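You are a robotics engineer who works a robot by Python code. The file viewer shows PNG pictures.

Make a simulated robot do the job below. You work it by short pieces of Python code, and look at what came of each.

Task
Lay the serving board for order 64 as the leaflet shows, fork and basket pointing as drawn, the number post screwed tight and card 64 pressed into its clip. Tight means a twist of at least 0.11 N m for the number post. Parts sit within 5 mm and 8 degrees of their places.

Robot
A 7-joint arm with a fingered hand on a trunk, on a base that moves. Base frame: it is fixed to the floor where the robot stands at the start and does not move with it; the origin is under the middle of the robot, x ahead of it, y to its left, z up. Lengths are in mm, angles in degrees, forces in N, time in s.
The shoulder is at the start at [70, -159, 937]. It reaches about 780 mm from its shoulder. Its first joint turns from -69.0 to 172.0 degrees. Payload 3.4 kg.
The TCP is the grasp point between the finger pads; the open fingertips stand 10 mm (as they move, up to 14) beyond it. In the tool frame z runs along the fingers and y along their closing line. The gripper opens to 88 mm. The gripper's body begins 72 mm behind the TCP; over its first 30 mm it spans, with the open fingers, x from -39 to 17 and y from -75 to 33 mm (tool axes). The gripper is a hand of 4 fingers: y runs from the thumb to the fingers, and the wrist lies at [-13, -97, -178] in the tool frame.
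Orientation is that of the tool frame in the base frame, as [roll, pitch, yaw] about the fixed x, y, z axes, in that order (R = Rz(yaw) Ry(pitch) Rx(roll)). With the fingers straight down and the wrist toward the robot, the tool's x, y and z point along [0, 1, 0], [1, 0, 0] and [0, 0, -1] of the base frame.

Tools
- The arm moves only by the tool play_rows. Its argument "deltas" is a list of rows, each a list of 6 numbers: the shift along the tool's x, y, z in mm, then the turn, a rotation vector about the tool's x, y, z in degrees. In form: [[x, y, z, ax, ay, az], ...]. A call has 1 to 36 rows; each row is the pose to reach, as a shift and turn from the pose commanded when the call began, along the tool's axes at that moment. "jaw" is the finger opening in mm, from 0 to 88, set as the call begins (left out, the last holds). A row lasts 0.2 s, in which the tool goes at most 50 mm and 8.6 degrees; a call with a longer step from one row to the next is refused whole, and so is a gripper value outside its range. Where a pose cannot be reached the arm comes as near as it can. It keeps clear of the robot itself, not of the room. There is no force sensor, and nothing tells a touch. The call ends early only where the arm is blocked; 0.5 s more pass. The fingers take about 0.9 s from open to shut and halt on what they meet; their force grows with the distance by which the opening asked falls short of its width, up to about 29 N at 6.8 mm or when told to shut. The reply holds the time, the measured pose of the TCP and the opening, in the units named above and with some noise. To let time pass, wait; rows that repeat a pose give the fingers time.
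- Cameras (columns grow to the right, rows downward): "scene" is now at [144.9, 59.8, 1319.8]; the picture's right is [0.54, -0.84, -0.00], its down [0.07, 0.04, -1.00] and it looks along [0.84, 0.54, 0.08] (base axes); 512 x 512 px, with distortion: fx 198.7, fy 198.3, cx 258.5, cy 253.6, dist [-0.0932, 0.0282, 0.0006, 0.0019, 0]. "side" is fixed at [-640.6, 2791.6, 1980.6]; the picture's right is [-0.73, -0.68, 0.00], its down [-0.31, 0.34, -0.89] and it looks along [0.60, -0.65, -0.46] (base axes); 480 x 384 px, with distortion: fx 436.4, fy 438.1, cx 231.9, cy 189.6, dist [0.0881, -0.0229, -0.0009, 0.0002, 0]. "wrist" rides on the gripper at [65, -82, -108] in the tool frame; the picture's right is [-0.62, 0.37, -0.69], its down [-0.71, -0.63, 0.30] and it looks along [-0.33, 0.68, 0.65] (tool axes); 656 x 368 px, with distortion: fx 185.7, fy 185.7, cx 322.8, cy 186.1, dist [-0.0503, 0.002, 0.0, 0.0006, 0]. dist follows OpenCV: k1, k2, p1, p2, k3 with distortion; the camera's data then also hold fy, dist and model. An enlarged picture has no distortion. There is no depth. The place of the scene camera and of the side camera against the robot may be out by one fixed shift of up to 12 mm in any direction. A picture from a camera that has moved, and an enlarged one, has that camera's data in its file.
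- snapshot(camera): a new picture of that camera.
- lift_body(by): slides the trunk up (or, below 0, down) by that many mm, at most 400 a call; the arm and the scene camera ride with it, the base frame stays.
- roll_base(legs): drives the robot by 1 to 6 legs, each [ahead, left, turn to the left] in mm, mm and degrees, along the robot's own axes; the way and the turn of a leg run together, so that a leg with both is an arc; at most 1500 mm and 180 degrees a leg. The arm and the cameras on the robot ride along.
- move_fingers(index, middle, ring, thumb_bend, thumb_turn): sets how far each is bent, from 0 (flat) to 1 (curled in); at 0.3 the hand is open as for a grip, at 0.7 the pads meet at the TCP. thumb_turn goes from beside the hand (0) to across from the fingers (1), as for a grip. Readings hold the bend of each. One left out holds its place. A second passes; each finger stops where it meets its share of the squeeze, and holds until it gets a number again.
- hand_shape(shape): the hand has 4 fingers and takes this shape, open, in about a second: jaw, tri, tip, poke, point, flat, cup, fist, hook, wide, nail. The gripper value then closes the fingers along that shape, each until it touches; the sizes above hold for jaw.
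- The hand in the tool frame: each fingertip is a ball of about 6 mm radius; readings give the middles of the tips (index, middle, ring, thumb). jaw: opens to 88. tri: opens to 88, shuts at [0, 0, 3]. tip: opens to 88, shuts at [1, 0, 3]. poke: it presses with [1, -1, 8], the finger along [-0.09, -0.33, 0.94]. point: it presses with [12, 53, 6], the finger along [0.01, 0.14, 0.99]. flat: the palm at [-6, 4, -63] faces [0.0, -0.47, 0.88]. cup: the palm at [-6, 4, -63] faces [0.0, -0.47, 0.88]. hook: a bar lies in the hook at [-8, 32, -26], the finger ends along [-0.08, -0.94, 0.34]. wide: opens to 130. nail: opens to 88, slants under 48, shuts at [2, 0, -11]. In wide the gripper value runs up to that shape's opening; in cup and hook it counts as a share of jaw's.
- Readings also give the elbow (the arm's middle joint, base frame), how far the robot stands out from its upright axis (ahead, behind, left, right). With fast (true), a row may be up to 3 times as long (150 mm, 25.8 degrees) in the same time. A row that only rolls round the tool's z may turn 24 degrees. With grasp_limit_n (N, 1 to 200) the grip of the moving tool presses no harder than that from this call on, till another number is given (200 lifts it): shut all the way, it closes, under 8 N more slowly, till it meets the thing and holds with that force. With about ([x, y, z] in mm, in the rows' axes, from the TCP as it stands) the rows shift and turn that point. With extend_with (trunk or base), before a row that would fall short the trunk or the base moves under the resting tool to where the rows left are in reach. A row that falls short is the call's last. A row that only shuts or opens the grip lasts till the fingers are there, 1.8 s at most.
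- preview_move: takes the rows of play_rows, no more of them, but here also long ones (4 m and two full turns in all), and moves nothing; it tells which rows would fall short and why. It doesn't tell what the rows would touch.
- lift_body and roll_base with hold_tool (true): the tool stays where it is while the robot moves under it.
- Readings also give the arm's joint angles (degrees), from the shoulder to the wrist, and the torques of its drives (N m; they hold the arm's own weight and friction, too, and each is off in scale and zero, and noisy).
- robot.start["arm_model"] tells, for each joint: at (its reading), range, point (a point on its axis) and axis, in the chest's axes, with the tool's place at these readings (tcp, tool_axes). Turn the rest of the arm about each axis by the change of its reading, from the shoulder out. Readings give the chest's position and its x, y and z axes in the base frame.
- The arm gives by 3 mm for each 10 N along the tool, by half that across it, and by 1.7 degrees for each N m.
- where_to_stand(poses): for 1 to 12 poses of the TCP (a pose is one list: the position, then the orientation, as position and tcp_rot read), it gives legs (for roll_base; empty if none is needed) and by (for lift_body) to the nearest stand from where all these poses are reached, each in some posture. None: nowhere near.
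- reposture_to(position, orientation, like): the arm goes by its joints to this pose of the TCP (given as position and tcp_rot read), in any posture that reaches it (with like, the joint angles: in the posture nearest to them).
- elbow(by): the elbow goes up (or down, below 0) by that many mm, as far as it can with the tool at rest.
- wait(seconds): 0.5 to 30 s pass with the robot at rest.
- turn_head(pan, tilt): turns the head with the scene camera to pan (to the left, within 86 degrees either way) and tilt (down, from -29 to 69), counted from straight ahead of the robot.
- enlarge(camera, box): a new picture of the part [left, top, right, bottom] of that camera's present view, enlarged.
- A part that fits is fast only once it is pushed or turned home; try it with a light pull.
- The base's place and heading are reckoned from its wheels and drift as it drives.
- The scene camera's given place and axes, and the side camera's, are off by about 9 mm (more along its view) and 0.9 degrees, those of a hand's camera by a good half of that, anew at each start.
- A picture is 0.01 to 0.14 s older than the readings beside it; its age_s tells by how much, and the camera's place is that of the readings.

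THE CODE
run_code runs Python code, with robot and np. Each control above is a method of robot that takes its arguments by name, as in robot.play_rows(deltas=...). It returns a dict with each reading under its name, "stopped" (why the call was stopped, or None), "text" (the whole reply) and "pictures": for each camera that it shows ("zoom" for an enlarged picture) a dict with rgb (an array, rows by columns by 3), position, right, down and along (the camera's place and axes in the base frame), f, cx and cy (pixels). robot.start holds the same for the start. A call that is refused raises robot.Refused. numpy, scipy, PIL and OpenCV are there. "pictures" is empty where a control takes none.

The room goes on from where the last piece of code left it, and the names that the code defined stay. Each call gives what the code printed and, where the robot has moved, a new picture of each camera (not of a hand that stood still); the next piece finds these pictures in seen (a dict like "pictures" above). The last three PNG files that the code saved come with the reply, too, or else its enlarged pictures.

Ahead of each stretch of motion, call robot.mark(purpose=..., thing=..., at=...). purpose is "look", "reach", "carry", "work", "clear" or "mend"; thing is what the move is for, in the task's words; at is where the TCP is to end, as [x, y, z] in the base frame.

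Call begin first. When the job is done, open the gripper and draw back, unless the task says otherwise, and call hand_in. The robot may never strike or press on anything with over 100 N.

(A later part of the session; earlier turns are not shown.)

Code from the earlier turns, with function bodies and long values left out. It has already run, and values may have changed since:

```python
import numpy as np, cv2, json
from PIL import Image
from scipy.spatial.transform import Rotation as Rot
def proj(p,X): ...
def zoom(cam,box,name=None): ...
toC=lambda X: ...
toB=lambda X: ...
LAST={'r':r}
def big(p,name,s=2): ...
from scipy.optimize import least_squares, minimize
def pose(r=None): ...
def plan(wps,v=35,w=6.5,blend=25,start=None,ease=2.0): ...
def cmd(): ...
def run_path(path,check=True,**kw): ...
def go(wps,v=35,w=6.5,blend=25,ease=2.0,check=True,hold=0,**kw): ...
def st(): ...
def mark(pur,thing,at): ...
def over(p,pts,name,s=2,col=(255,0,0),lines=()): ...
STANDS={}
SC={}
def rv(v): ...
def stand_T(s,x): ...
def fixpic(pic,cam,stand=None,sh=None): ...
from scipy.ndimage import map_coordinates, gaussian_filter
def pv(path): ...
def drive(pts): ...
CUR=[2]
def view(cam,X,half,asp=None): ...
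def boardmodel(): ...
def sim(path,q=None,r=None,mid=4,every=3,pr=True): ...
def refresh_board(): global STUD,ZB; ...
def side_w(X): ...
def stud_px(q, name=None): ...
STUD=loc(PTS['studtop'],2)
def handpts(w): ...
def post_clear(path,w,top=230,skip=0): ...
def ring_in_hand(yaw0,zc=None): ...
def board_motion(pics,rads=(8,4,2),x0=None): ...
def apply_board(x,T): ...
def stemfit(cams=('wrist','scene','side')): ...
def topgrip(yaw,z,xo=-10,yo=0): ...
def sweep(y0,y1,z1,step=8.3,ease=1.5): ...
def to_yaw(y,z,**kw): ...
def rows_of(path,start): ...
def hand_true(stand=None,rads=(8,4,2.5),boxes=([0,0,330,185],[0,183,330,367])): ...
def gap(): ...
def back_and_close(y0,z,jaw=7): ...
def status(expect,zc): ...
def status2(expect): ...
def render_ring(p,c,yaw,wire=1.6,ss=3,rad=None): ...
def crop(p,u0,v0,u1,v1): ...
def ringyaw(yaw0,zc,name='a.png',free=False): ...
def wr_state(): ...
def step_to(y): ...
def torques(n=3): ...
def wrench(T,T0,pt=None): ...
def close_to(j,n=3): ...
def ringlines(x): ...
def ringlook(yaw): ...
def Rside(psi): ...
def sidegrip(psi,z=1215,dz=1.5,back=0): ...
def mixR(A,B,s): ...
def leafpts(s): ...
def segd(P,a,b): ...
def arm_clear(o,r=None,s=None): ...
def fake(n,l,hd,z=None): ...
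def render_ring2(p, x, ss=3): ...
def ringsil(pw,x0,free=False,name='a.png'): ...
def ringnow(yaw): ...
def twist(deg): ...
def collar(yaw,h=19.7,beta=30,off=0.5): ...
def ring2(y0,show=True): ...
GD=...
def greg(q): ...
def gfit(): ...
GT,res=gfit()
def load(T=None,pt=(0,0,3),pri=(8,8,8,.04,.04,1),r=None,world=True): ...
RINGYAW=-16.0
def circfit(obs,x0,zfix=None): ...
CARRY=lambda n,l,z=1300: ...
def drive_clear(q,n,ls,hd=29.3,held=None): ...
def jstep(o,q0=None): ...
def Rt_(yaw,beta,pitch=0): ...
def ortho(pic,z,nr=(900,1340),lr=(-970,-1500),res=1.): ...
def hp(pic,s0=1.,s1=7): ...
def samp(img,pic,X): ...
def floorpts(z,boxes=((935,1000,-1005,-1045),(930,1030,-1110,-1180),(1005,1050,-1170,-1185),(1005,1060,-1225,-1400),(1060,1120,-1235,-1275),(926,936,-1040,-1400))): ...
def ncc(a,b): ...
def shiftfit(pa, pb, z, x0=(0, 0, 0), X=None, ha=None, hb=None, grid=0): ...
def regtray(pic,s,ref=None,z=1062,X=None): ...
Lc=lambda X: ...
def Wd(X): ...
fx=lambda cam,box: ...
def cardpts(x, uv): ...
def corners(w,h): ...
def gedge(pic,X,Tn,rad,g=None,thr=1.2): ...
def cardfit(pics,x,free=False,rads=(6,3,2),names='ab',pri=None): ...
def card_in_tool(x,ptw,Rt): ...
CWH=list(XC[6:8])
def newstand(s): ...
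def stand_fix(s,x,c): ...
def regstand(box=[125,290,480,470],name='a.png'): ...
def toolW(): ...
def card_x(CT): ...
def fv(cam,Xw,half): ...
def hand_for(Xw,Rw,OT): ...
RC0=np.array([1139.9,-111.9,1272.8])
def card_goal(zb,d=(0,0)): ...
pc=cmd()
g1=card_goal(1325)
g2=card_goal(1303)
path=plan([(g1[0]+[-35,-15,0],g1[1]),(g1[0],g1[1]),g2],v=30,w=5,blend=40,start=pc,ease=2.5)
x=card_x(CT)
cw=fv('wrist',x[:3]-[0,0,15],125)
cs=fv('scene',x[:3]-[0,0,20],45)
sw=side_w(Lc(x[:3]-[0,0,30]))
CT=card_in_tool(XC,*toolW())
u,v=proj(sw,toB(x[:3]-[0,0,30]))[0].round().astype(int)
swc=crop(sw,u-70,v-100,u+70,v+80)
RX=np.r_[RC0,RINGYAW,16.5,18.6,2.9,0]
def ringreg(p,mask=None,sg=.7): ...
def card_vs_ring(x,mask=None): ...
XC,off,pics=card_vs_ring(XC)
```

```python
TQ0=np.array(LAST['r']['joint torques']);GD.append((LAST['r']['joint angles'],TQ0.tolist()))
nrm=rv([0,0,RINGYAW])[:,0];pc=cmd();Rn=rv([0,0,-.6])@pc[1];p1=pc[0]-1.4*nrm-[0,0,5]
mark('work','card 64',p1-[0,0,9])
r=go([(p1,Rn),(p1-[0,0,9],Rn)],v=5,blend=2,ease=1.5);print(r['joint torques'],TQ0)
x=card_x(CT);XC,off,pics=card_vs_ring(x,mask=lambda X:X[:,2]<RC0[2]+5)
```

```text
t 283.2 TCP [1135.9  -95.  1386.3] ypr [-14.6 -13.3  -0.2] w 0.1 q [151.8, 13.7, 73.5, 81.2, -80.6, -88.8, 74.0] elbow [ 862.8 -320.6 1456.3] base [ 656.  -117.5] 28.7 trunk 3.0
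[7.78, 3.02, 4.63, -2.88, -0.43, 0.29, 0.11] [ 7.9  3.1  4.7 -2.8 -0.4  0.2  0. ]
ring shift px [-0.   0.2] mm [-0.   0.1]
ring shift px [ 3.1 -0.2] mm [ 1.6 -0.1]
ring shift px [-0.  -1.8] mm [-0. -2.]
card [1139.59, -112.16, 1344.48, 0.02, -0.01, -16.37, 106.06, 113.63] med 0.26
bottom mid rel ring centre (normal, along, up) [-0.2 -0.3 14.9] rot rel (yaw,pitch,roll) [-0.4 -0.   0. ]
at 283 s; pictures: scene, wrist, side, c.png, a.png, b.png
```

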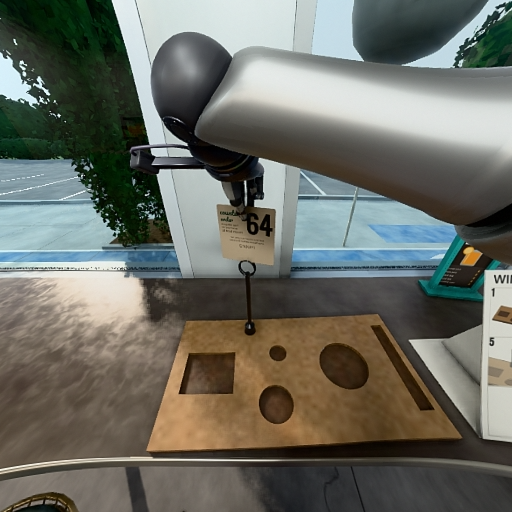

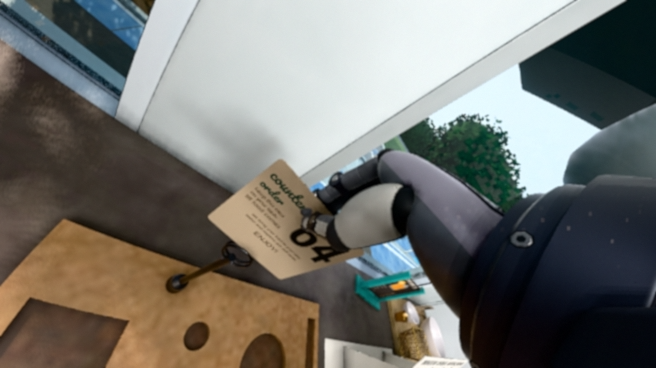

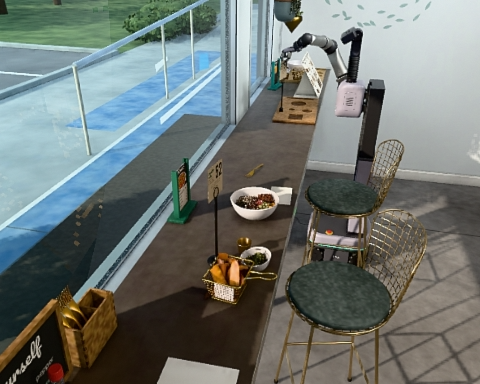

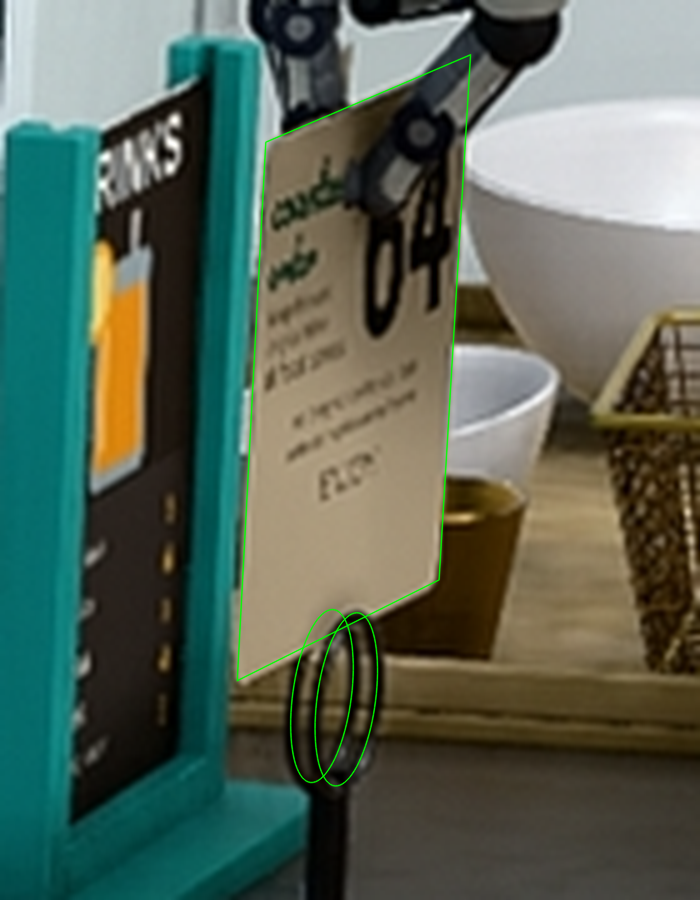

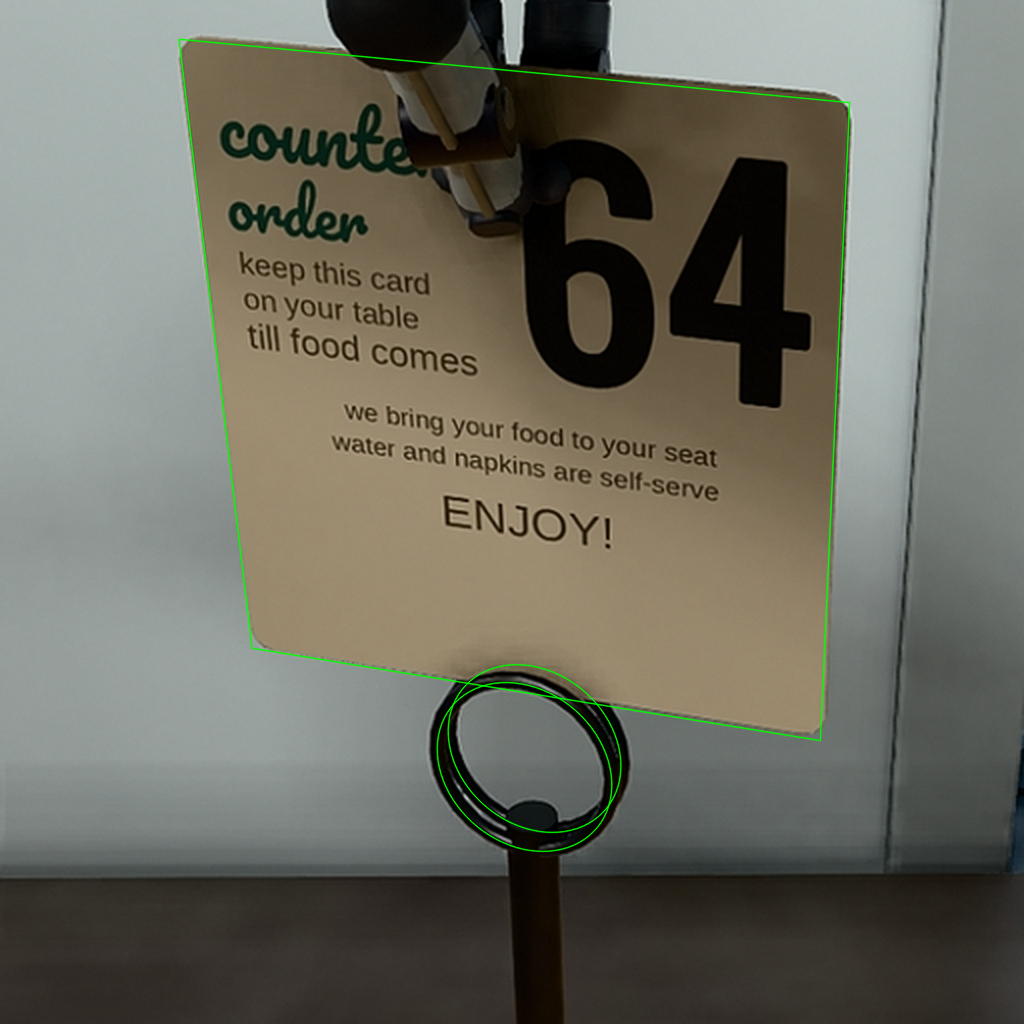

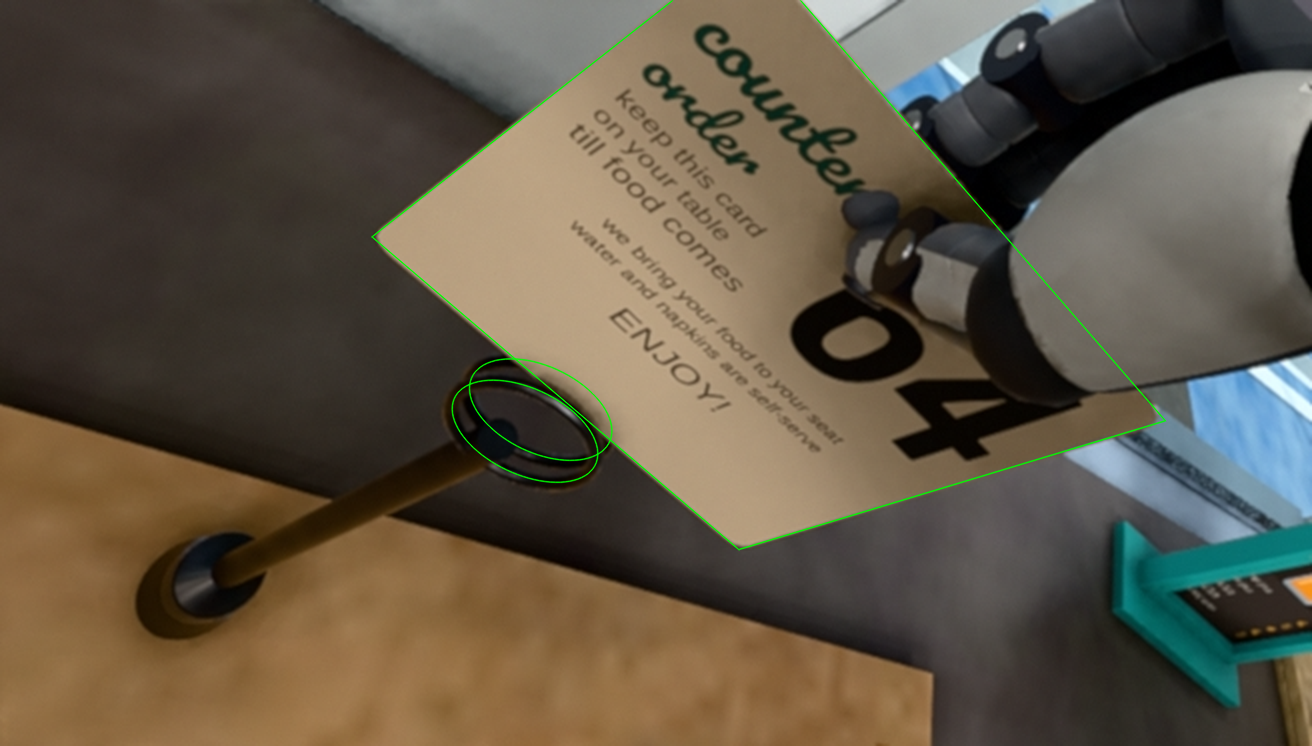

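```python
GD.append((LAST['r']['joint angles'],LAST['r']['joint torques']))
q00=np.array(LAST['r']['joint angles']);TQ0=(TQ0+np.array(LAST['r']['joint torques']))/2
def dload(T=None,pt=(0,0,3),pri=(20,20,30,.15,.15,.1)):
    r=LAST['r'];T=np.array(r['joint torques']) if T is None else T
    return load(T-TQ0+greg(q00)@GT,pt=pt,pri=pri)
pc=cmd();z00=pose()[0][2]-pc[0][2]
mark('work','card 64',pc[0]-[0,0,26])
r=go([(pc[0]-[0,0,26],pc[1])],v=5,ease=1.5);w=dload();print('lag',pose()[0][2]-cmd()[0][2]-z00,r['fingertips'])
x=card_x(CT);XC,off,pics=card_vs_ring(x,mask=lambda X:((X-RC0)@nrm<0))
```

```text
t 285.1 TCP [1136.2  -94.5 1360.1] ypr [-14.5 -13.3  -0.2] w 0.1 q [150.7, 15.5, 73.1, 87.1, -82.2, -87.3, 78.3] elbow [ 867.9 -327.6 1450.4] base [ 656.  -117.5] 28.7 trunk 3.0
on the world: force [ 0.2  0.2 -0.2] torque [0.007, -0.029, -0.019] sd [0.59, 0.54, 0.46, 0.08, 0.1, 0.07]
lag -0.20000000000004547 [[6.9, 3.1, 3.6], [-7.1, 2.8, 2.2], [-20.1, -3.2, -56.2], [-0.8, -4.6, 0.7]]
ring shift px [0.  0.7] mm [0.  0.2]
ring shift px [2.1 1.7] mm [1.  0.8]
ring shift px [-0.3 -0.6] mm [-0.4 -0.6]
card [1139.06, -112.17, 1318.45, 0.01, 1.05, -16.34, 106.06, 113.63] med 0.34
bottom mid rel ring centre (normal, along, up) [ -1.8  -0.6 -11.2] rot rel (yaw,pitch,roll) [-0.3  1.  -0.1]
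at 285 s; pictures: scene, wrist, side, c.png, a.png, b.png
```

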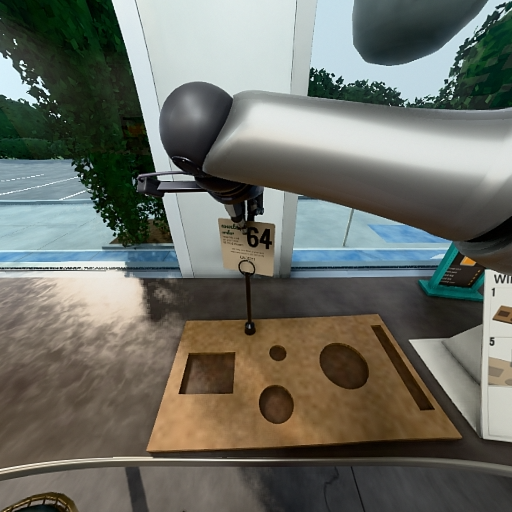

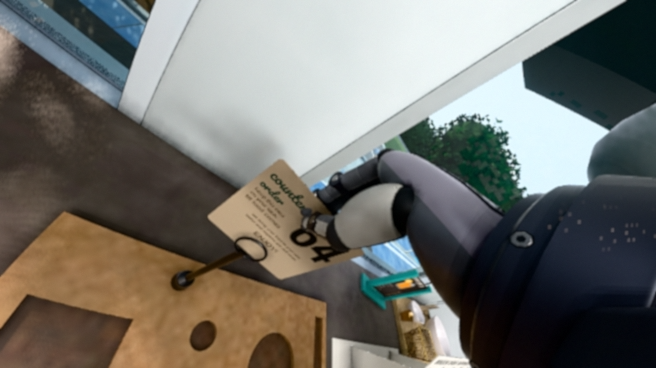

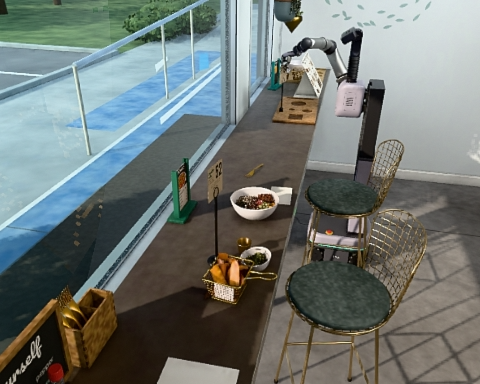

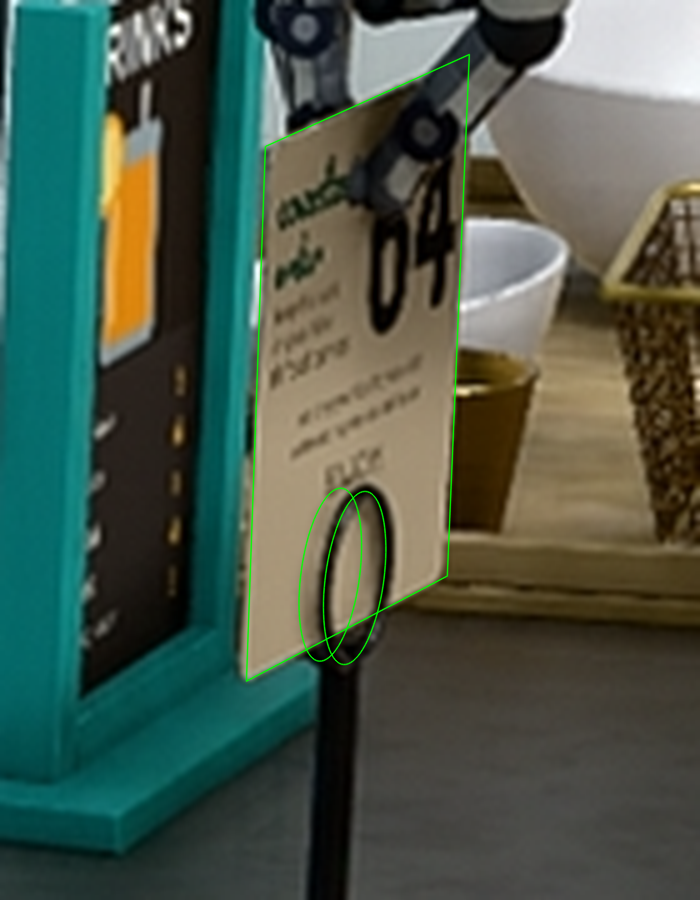

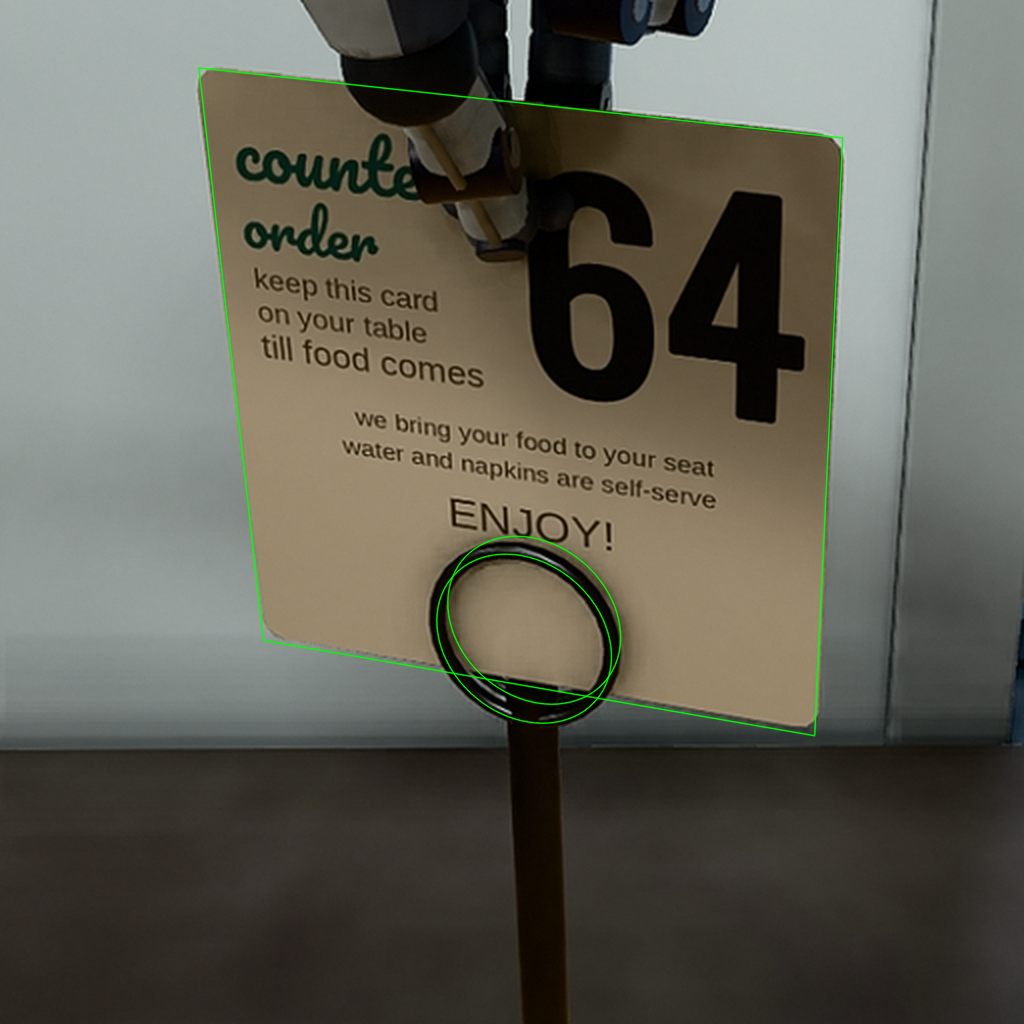

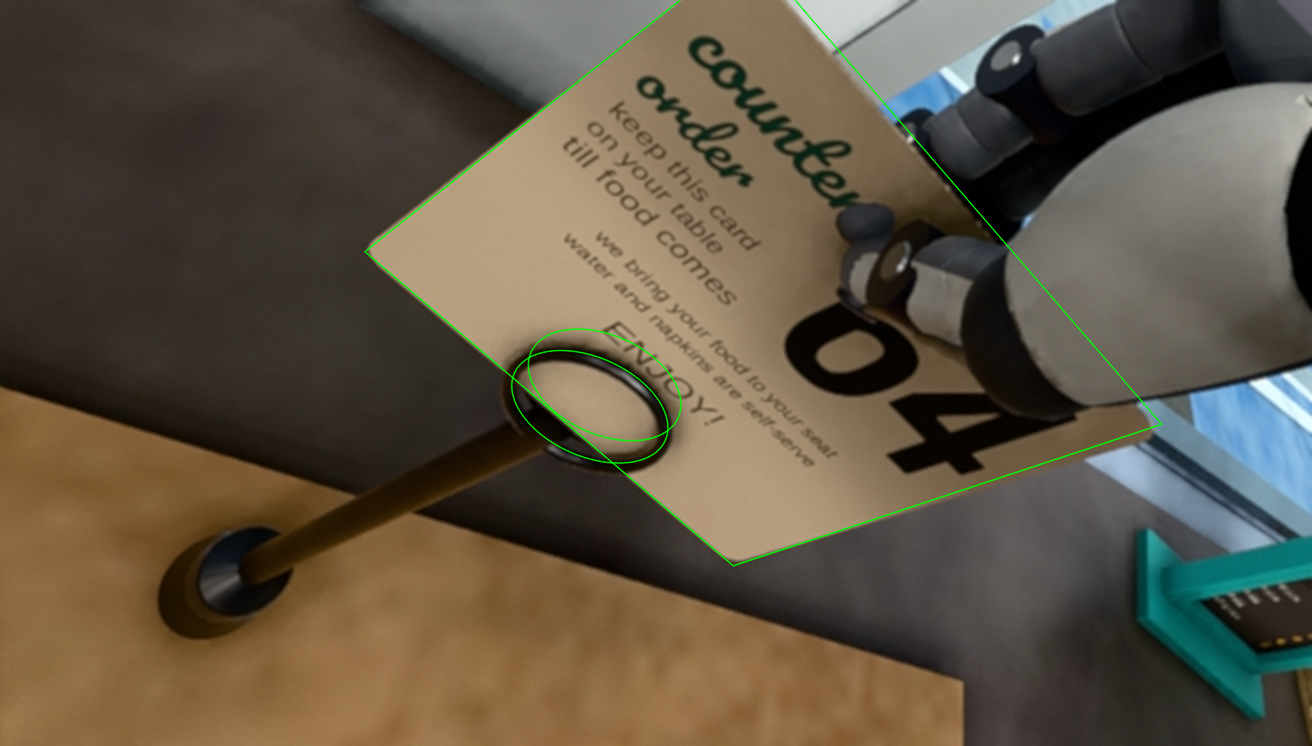

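```python
q00=np.array(LAST['r']['joint angles']);TQ0=np.array(LAST['r']['joint torques']);GD.append((q00.tolist(),TQ0.tolist()));P00=pose()[0];C00=cmd()[0]
def step(dz,n=None):
    pc=cmd();mark('work','card 64',pc[0]+[0,0,dz]);r=go([(pc[0]+[0,0,dz],pc[1])],v=2,ease=1,hold=1);w=dload();print('cmd',(cmd()[0]-C00).round(1),'moved',(pose()[0]-P00).round(1),r['fingertips']);return w
def cardzoom():
    p=fv('scene',RC0+[0,0,38],43);big(p,'a.png')
    u,v=proj(p,toB(RC0))[0].round().astype(int);big(crop(p,u-70,v-60,u+70,v+70),'b.png',6);return p
w=step(-6);p_=cardzoom()
```

```text
t 286.2 TCP [1135.8  -95.4 1357.9] ypr [-14.6 -13.4   0. ] w 0.1 q [150.6, 15.6, 72.9, 87.6, -82.5, -86.9, 78.8] elbow [ 867.9 -327.6 1450.4] base [ 656.  -117.5] 28.7 trunk 3.0
on the world: force [ 0.5 -0.6 -7.3] torque [0.007, 0.244, -0.068] sd [0.59, 0.54, 0.46, 0.08, 0.1, 0.07]
cmd [ 0.  0. -6.] moved [-0.4 -0.9 -2.2] [[6.9, 3.1, 3.6], [-6.6, 3.0, 2.2], [-20.1, -3.2, -56.2], [-0.8, -4.6, 0.7]]
at 286 s; pictures: scene, wrist, side, a.png, b.png
```

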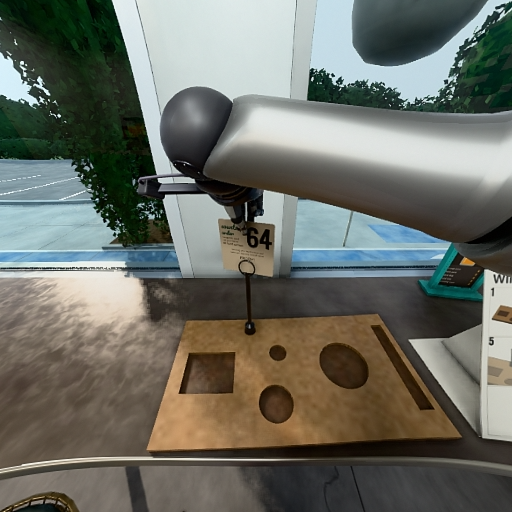

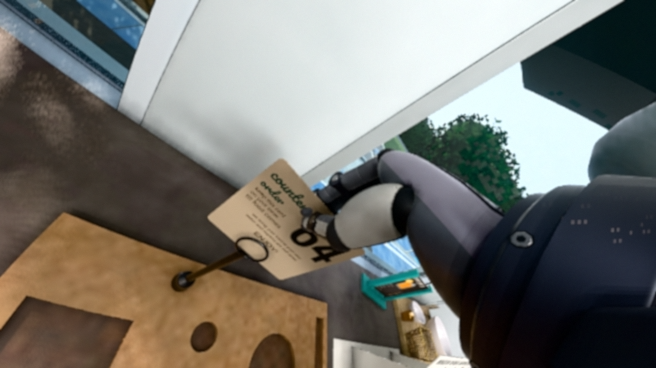

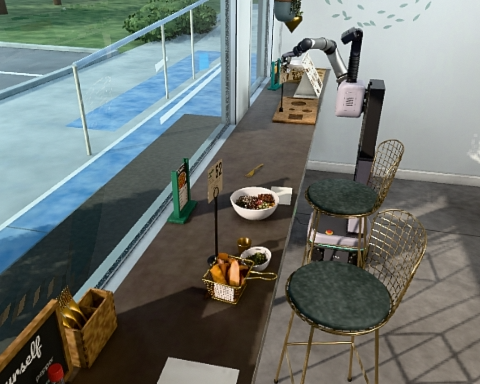

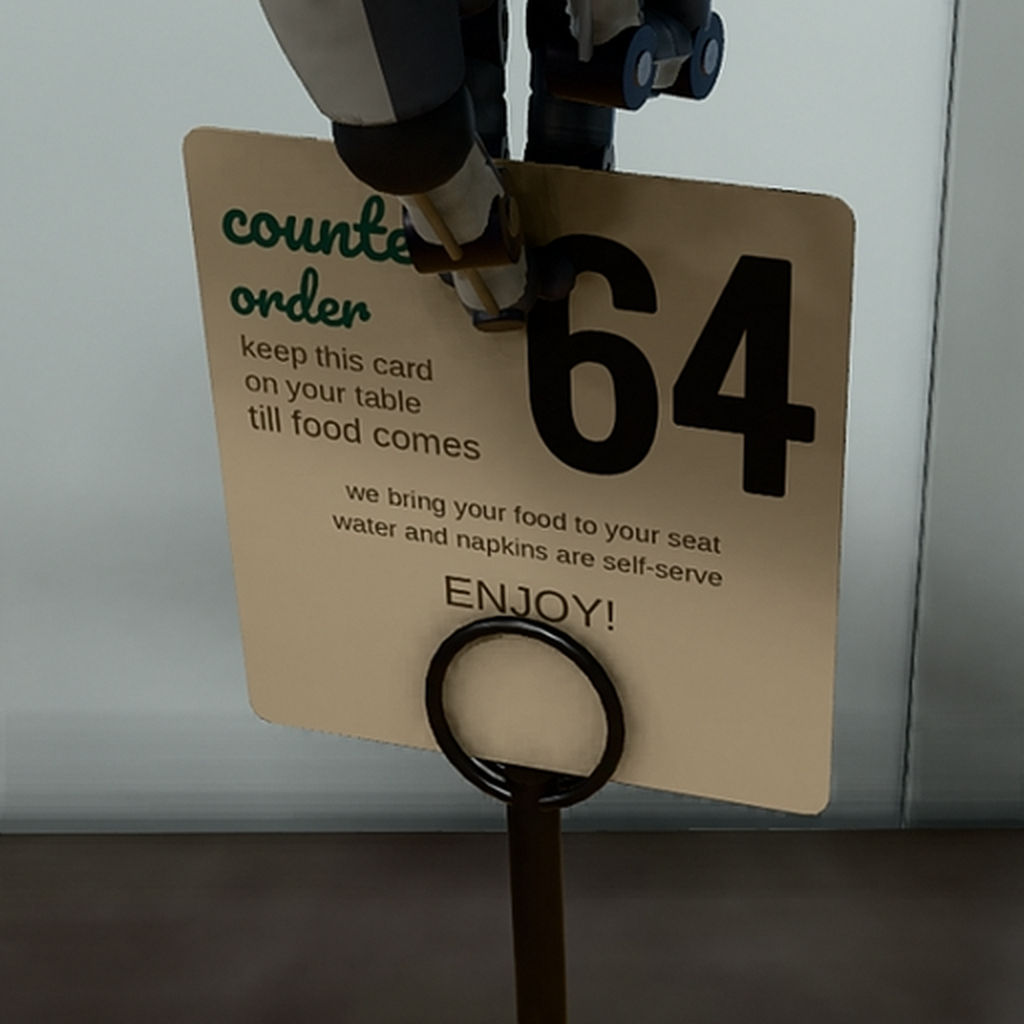

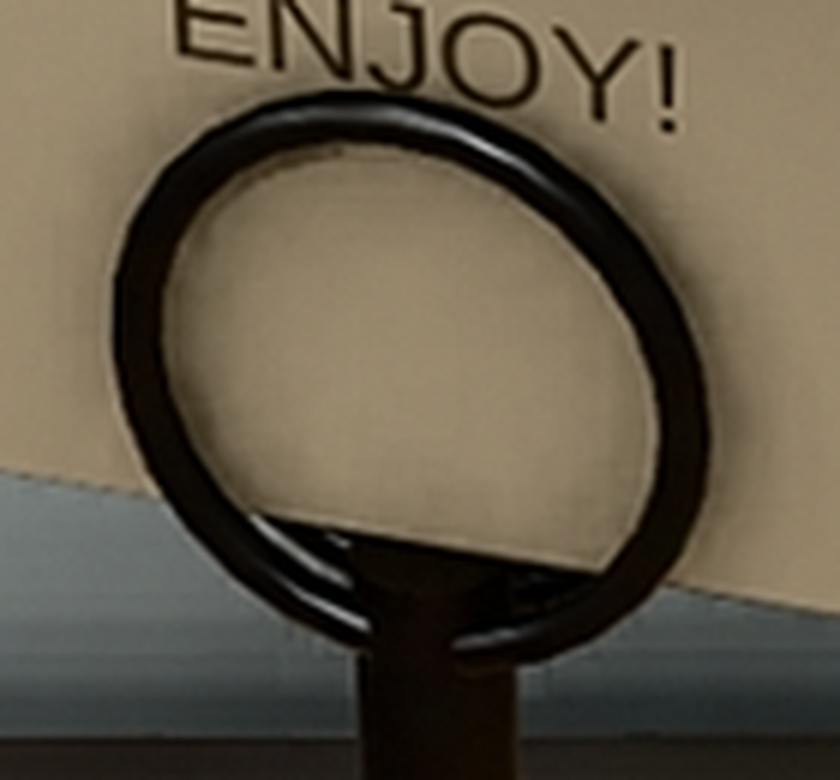

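```python
w=step(-4.5);p2_=cardzoom()
u,v=proj(p2_,toB(RC0))[0].round().astype(int)
Image.fromarray(np.hstack([p_['rgb'][v-60:v+70,u-70:u+70],p2_['rgb'][v-60:v+70,u-70:u+70]])).resize((1400,650),Image.LANCZOS).save('b.png')
```

```text
t 287.3 TCP [1135.3  -95.5 1357.4] ypr [-14.6 -13.8   0.2] w 0.1 q [150.7, 15.7, 72.7, 88.1, -82.6, -86.6, 79.3] elbow [ 868.4 -329.2 1454.6] base [ 656.  -117.5] 28.7 trunk 3.0
on the world: force [ -0.2  -1.3 -11.3] torque [-0.011, 0.583, -0.14] sd [0.59, 0.54, 0.46, 0.07, 0.1, 0.07]
cmd [  0.    0.  -10.5] moved [-0.8 -1.  -2.7] [[6.9, 3.1, 3.6], [-6.6, 3.0, 2.2], [-20.1, -3.2, -56.2], [-0.8, -4.6, 0.7]]
at 287 s; pictures: scene, wrist, side, a.png, b.png
```

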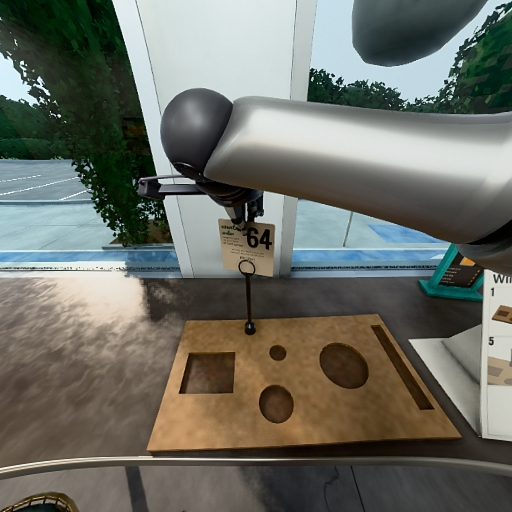

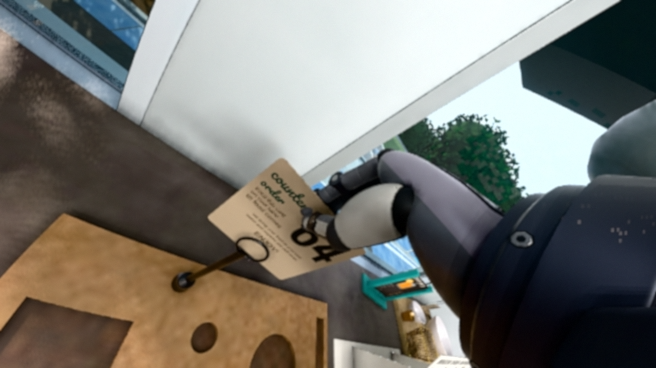

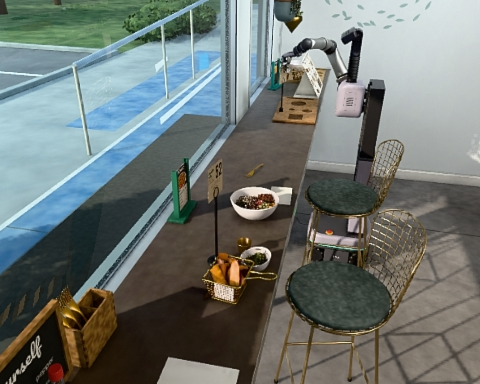

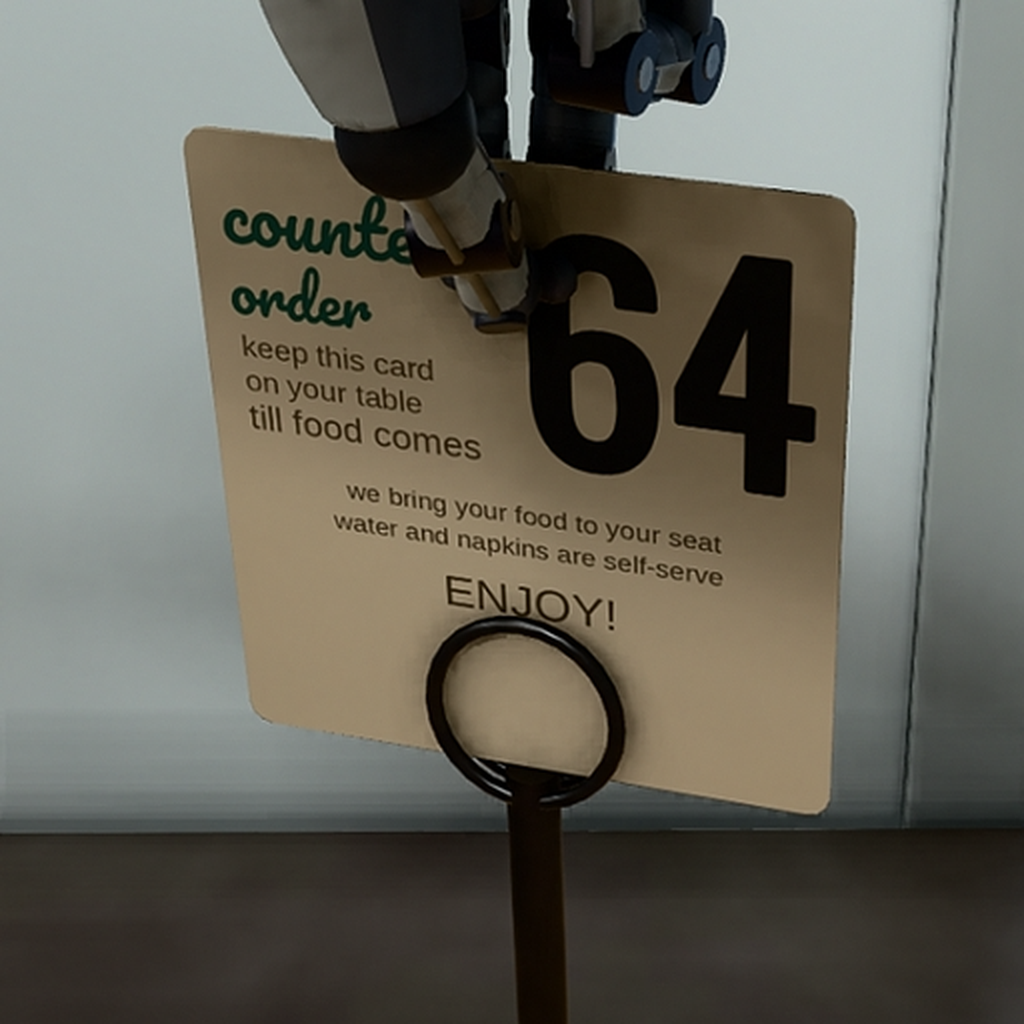

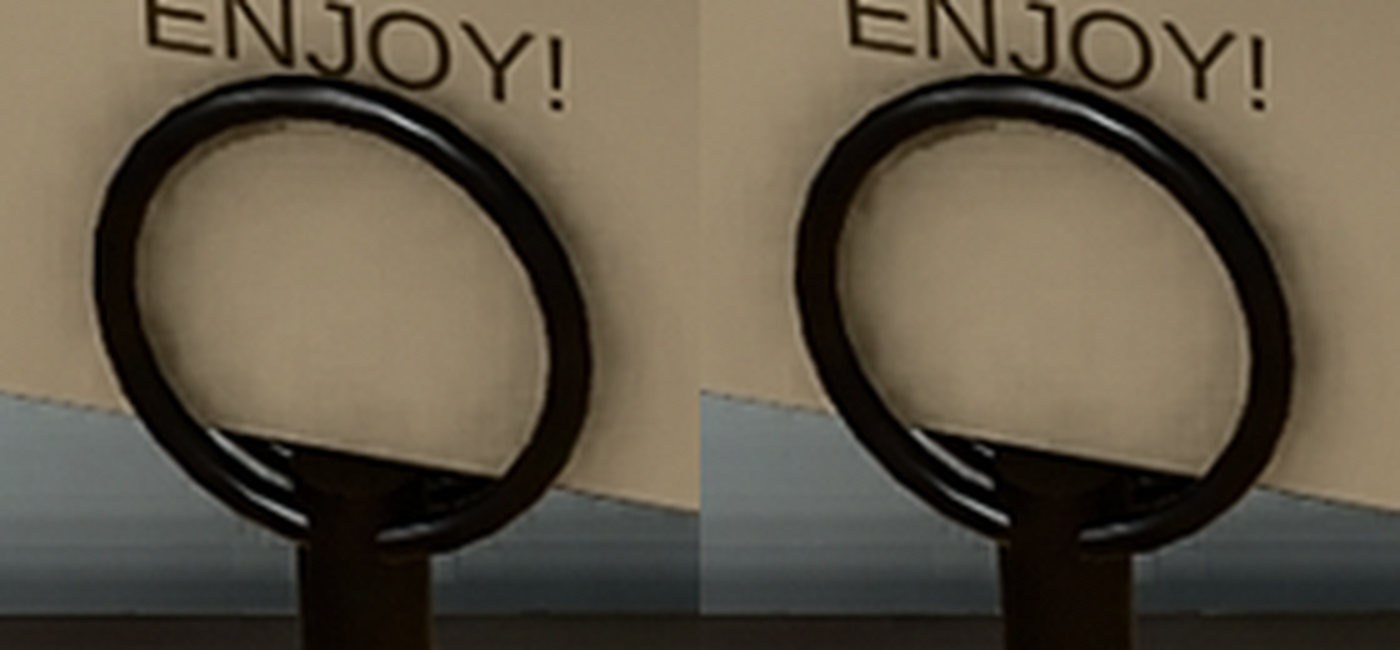

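```python
w=step(10.1);T_=torques(2);dload(T_);p3_=cardzoom()
Image.fromarray(np.hstack([p2_['rgb'][v-60:v+70,u-70:u+70],p3_['rgb'][v-60:v+70,u-70:u+70]])).resize((1400,650),Image.LANCZOS).save('b.png')
```

```text
t 289.1 TCP [1136.1  -94.2 1359. ] ypr [-14.5 -13.3  -0.1] w 0.1 q [150.8, 15.3, 72.7, 87.1, -81.9, -86.9, 78.3] elbow [ 866.5 -324.5 1452.3] base [ 656.  -117.6] 28.7 trunk 3.0
on the world: force [-0.5  0.3  1.2] torque [-0.097, 0.073, -0.07] sd [0.59, 0.54, 0.46, 0.08, 0.1, 0.07]
cmd [ 0.   0.  -0.4] moved [-0.1  0.3 -1.1] [[6.9, 3.1, 3.6], [-6.6, 3.0, 2.2], [-20.1, -3.2, -56.2], [-0.8, -4.6, 0.7]]
torques [8.003, 2.55, 5.497, -3.25, -0.587, 0.207, 0.087] q7 [0.07, 0.1, 0.09]
on the world: force [0.  0.2 1.3] torque [-0.058, 0.052, -0.033] sd [0.59, 0.54, 0.46, 0.08, 0.1, 0.07]
at 290 s; pictures: scene, wrist, side, a.png, b.png
```

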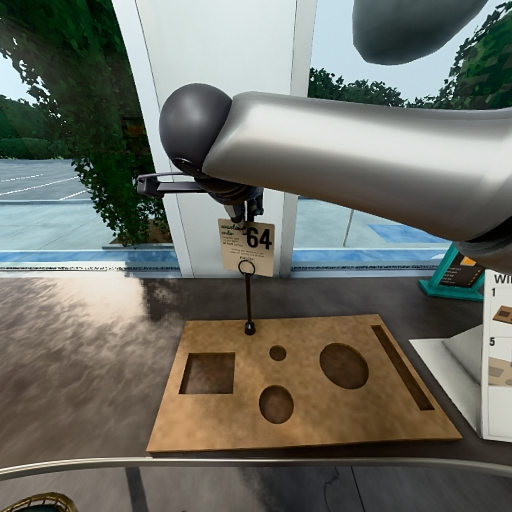

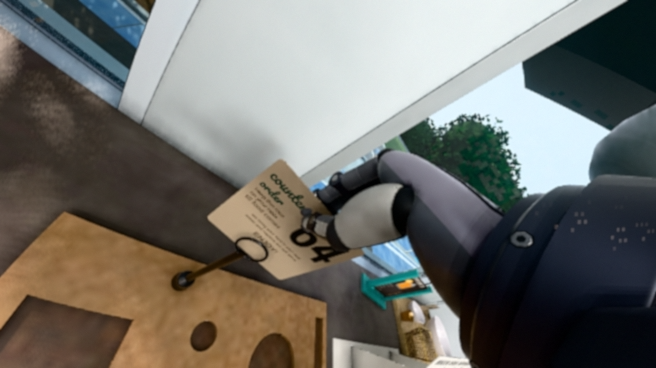

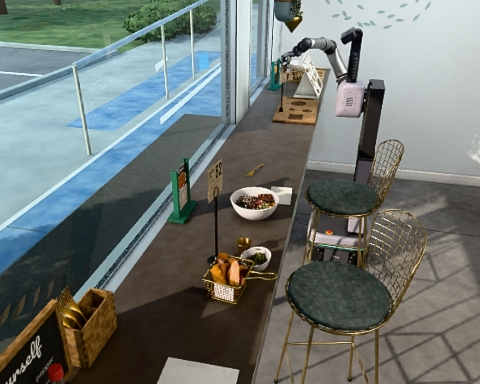

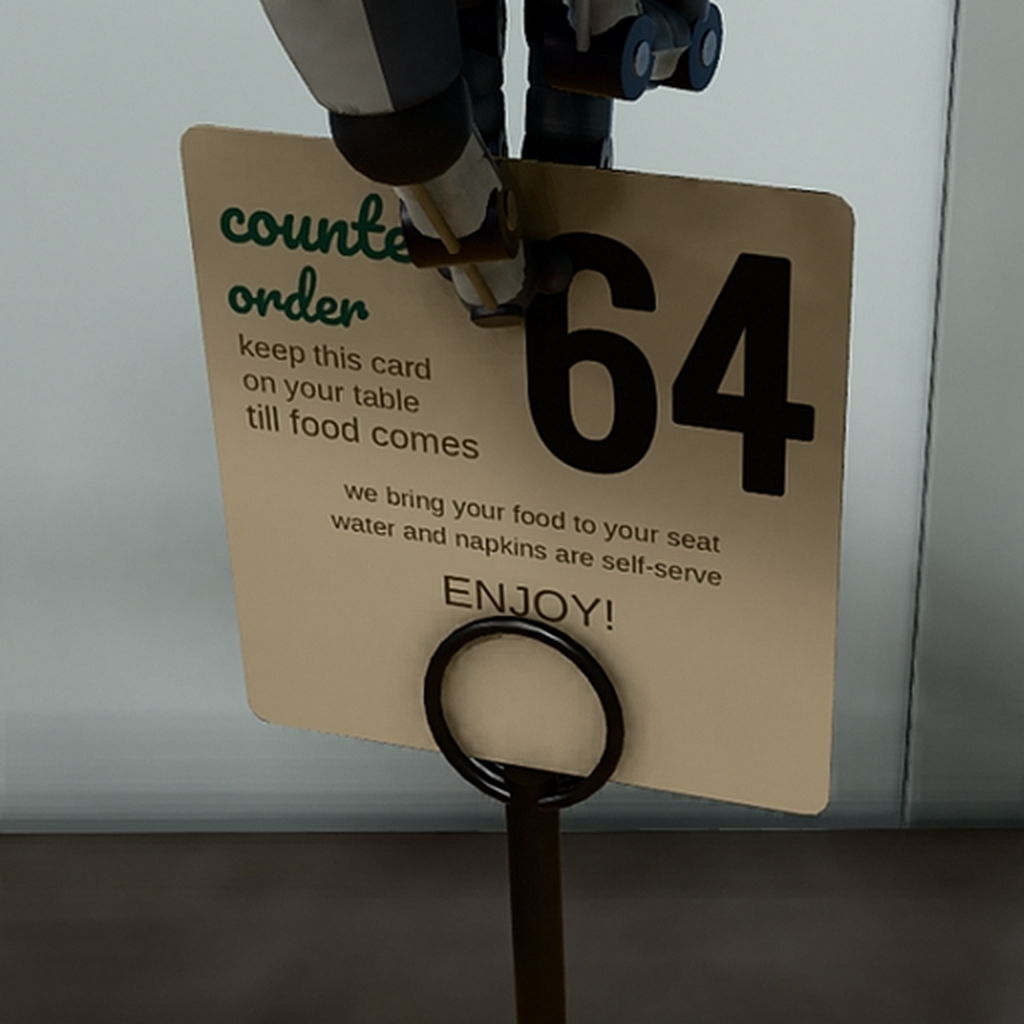

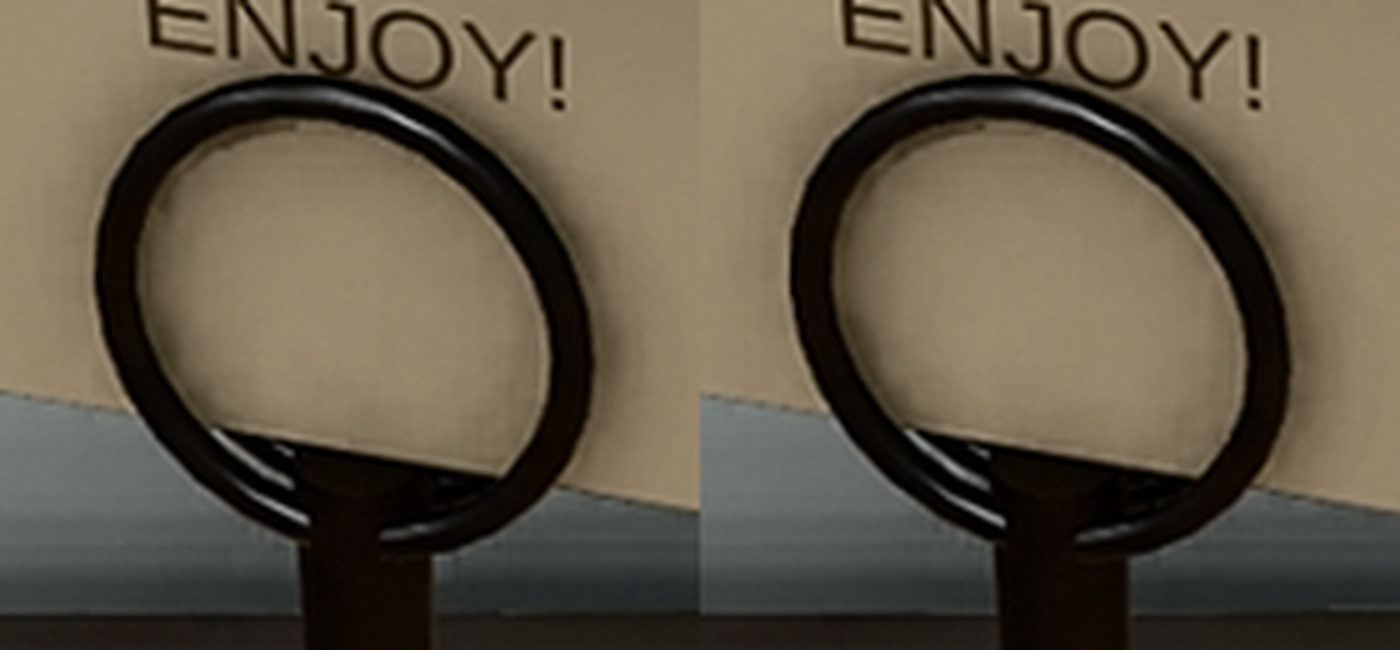

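```python
w=step(1.3);T_=torques(1);dload(T_);p4_=cardzoom()
Image.fromarray(np.hstack([p3_['rgb'][v-60:v+70,u-70:u+70],p4_['rgb'][v-60:v+70,u-70:u+70]])).resize((1400,650),Image.LANCZOS).save('b.png')
```

```text
t 290.8 TCP [1134.9  -94.3 1360.8] ypr [-14.5 -13.3   0. ] w 0.1 q [151.0, 15.2, 72.7, 86.8, -81.8, -87.0, 78.1] elbow [ 867.7 -328.7 1452.6] base [ 656.  -117.5] 28.7 trunk 3.0
on the world: force [0.4 0.5 1.1] torque [-0.135, 0.205, -0.078] sd [0.59, 0.54, 0.46, 0.08, 0.1, 0.07]
cmd [0.  0.  0.9] moved [-1.3  0.1  0.7] [[6.9, 3.1, 3.6], [-6.6, 3.0, 2.2], [-20.1, -3.2, -56.2], [-0.8, -4.6, 0.7]]
torques [7.55, 1.825, 5.035, -3.175, -0.46, 0.155, 0.06] q7 [0.04, 0.08]
on the world: force [0.5 0.4 0.6] torque [-0.107, 0.155, -0.07] sd [0.59, 0.54, 0.46, 0.08, 0.1, 0.07]
at 291 s; pictures: scene, wrist, side, a.png, b.png
```

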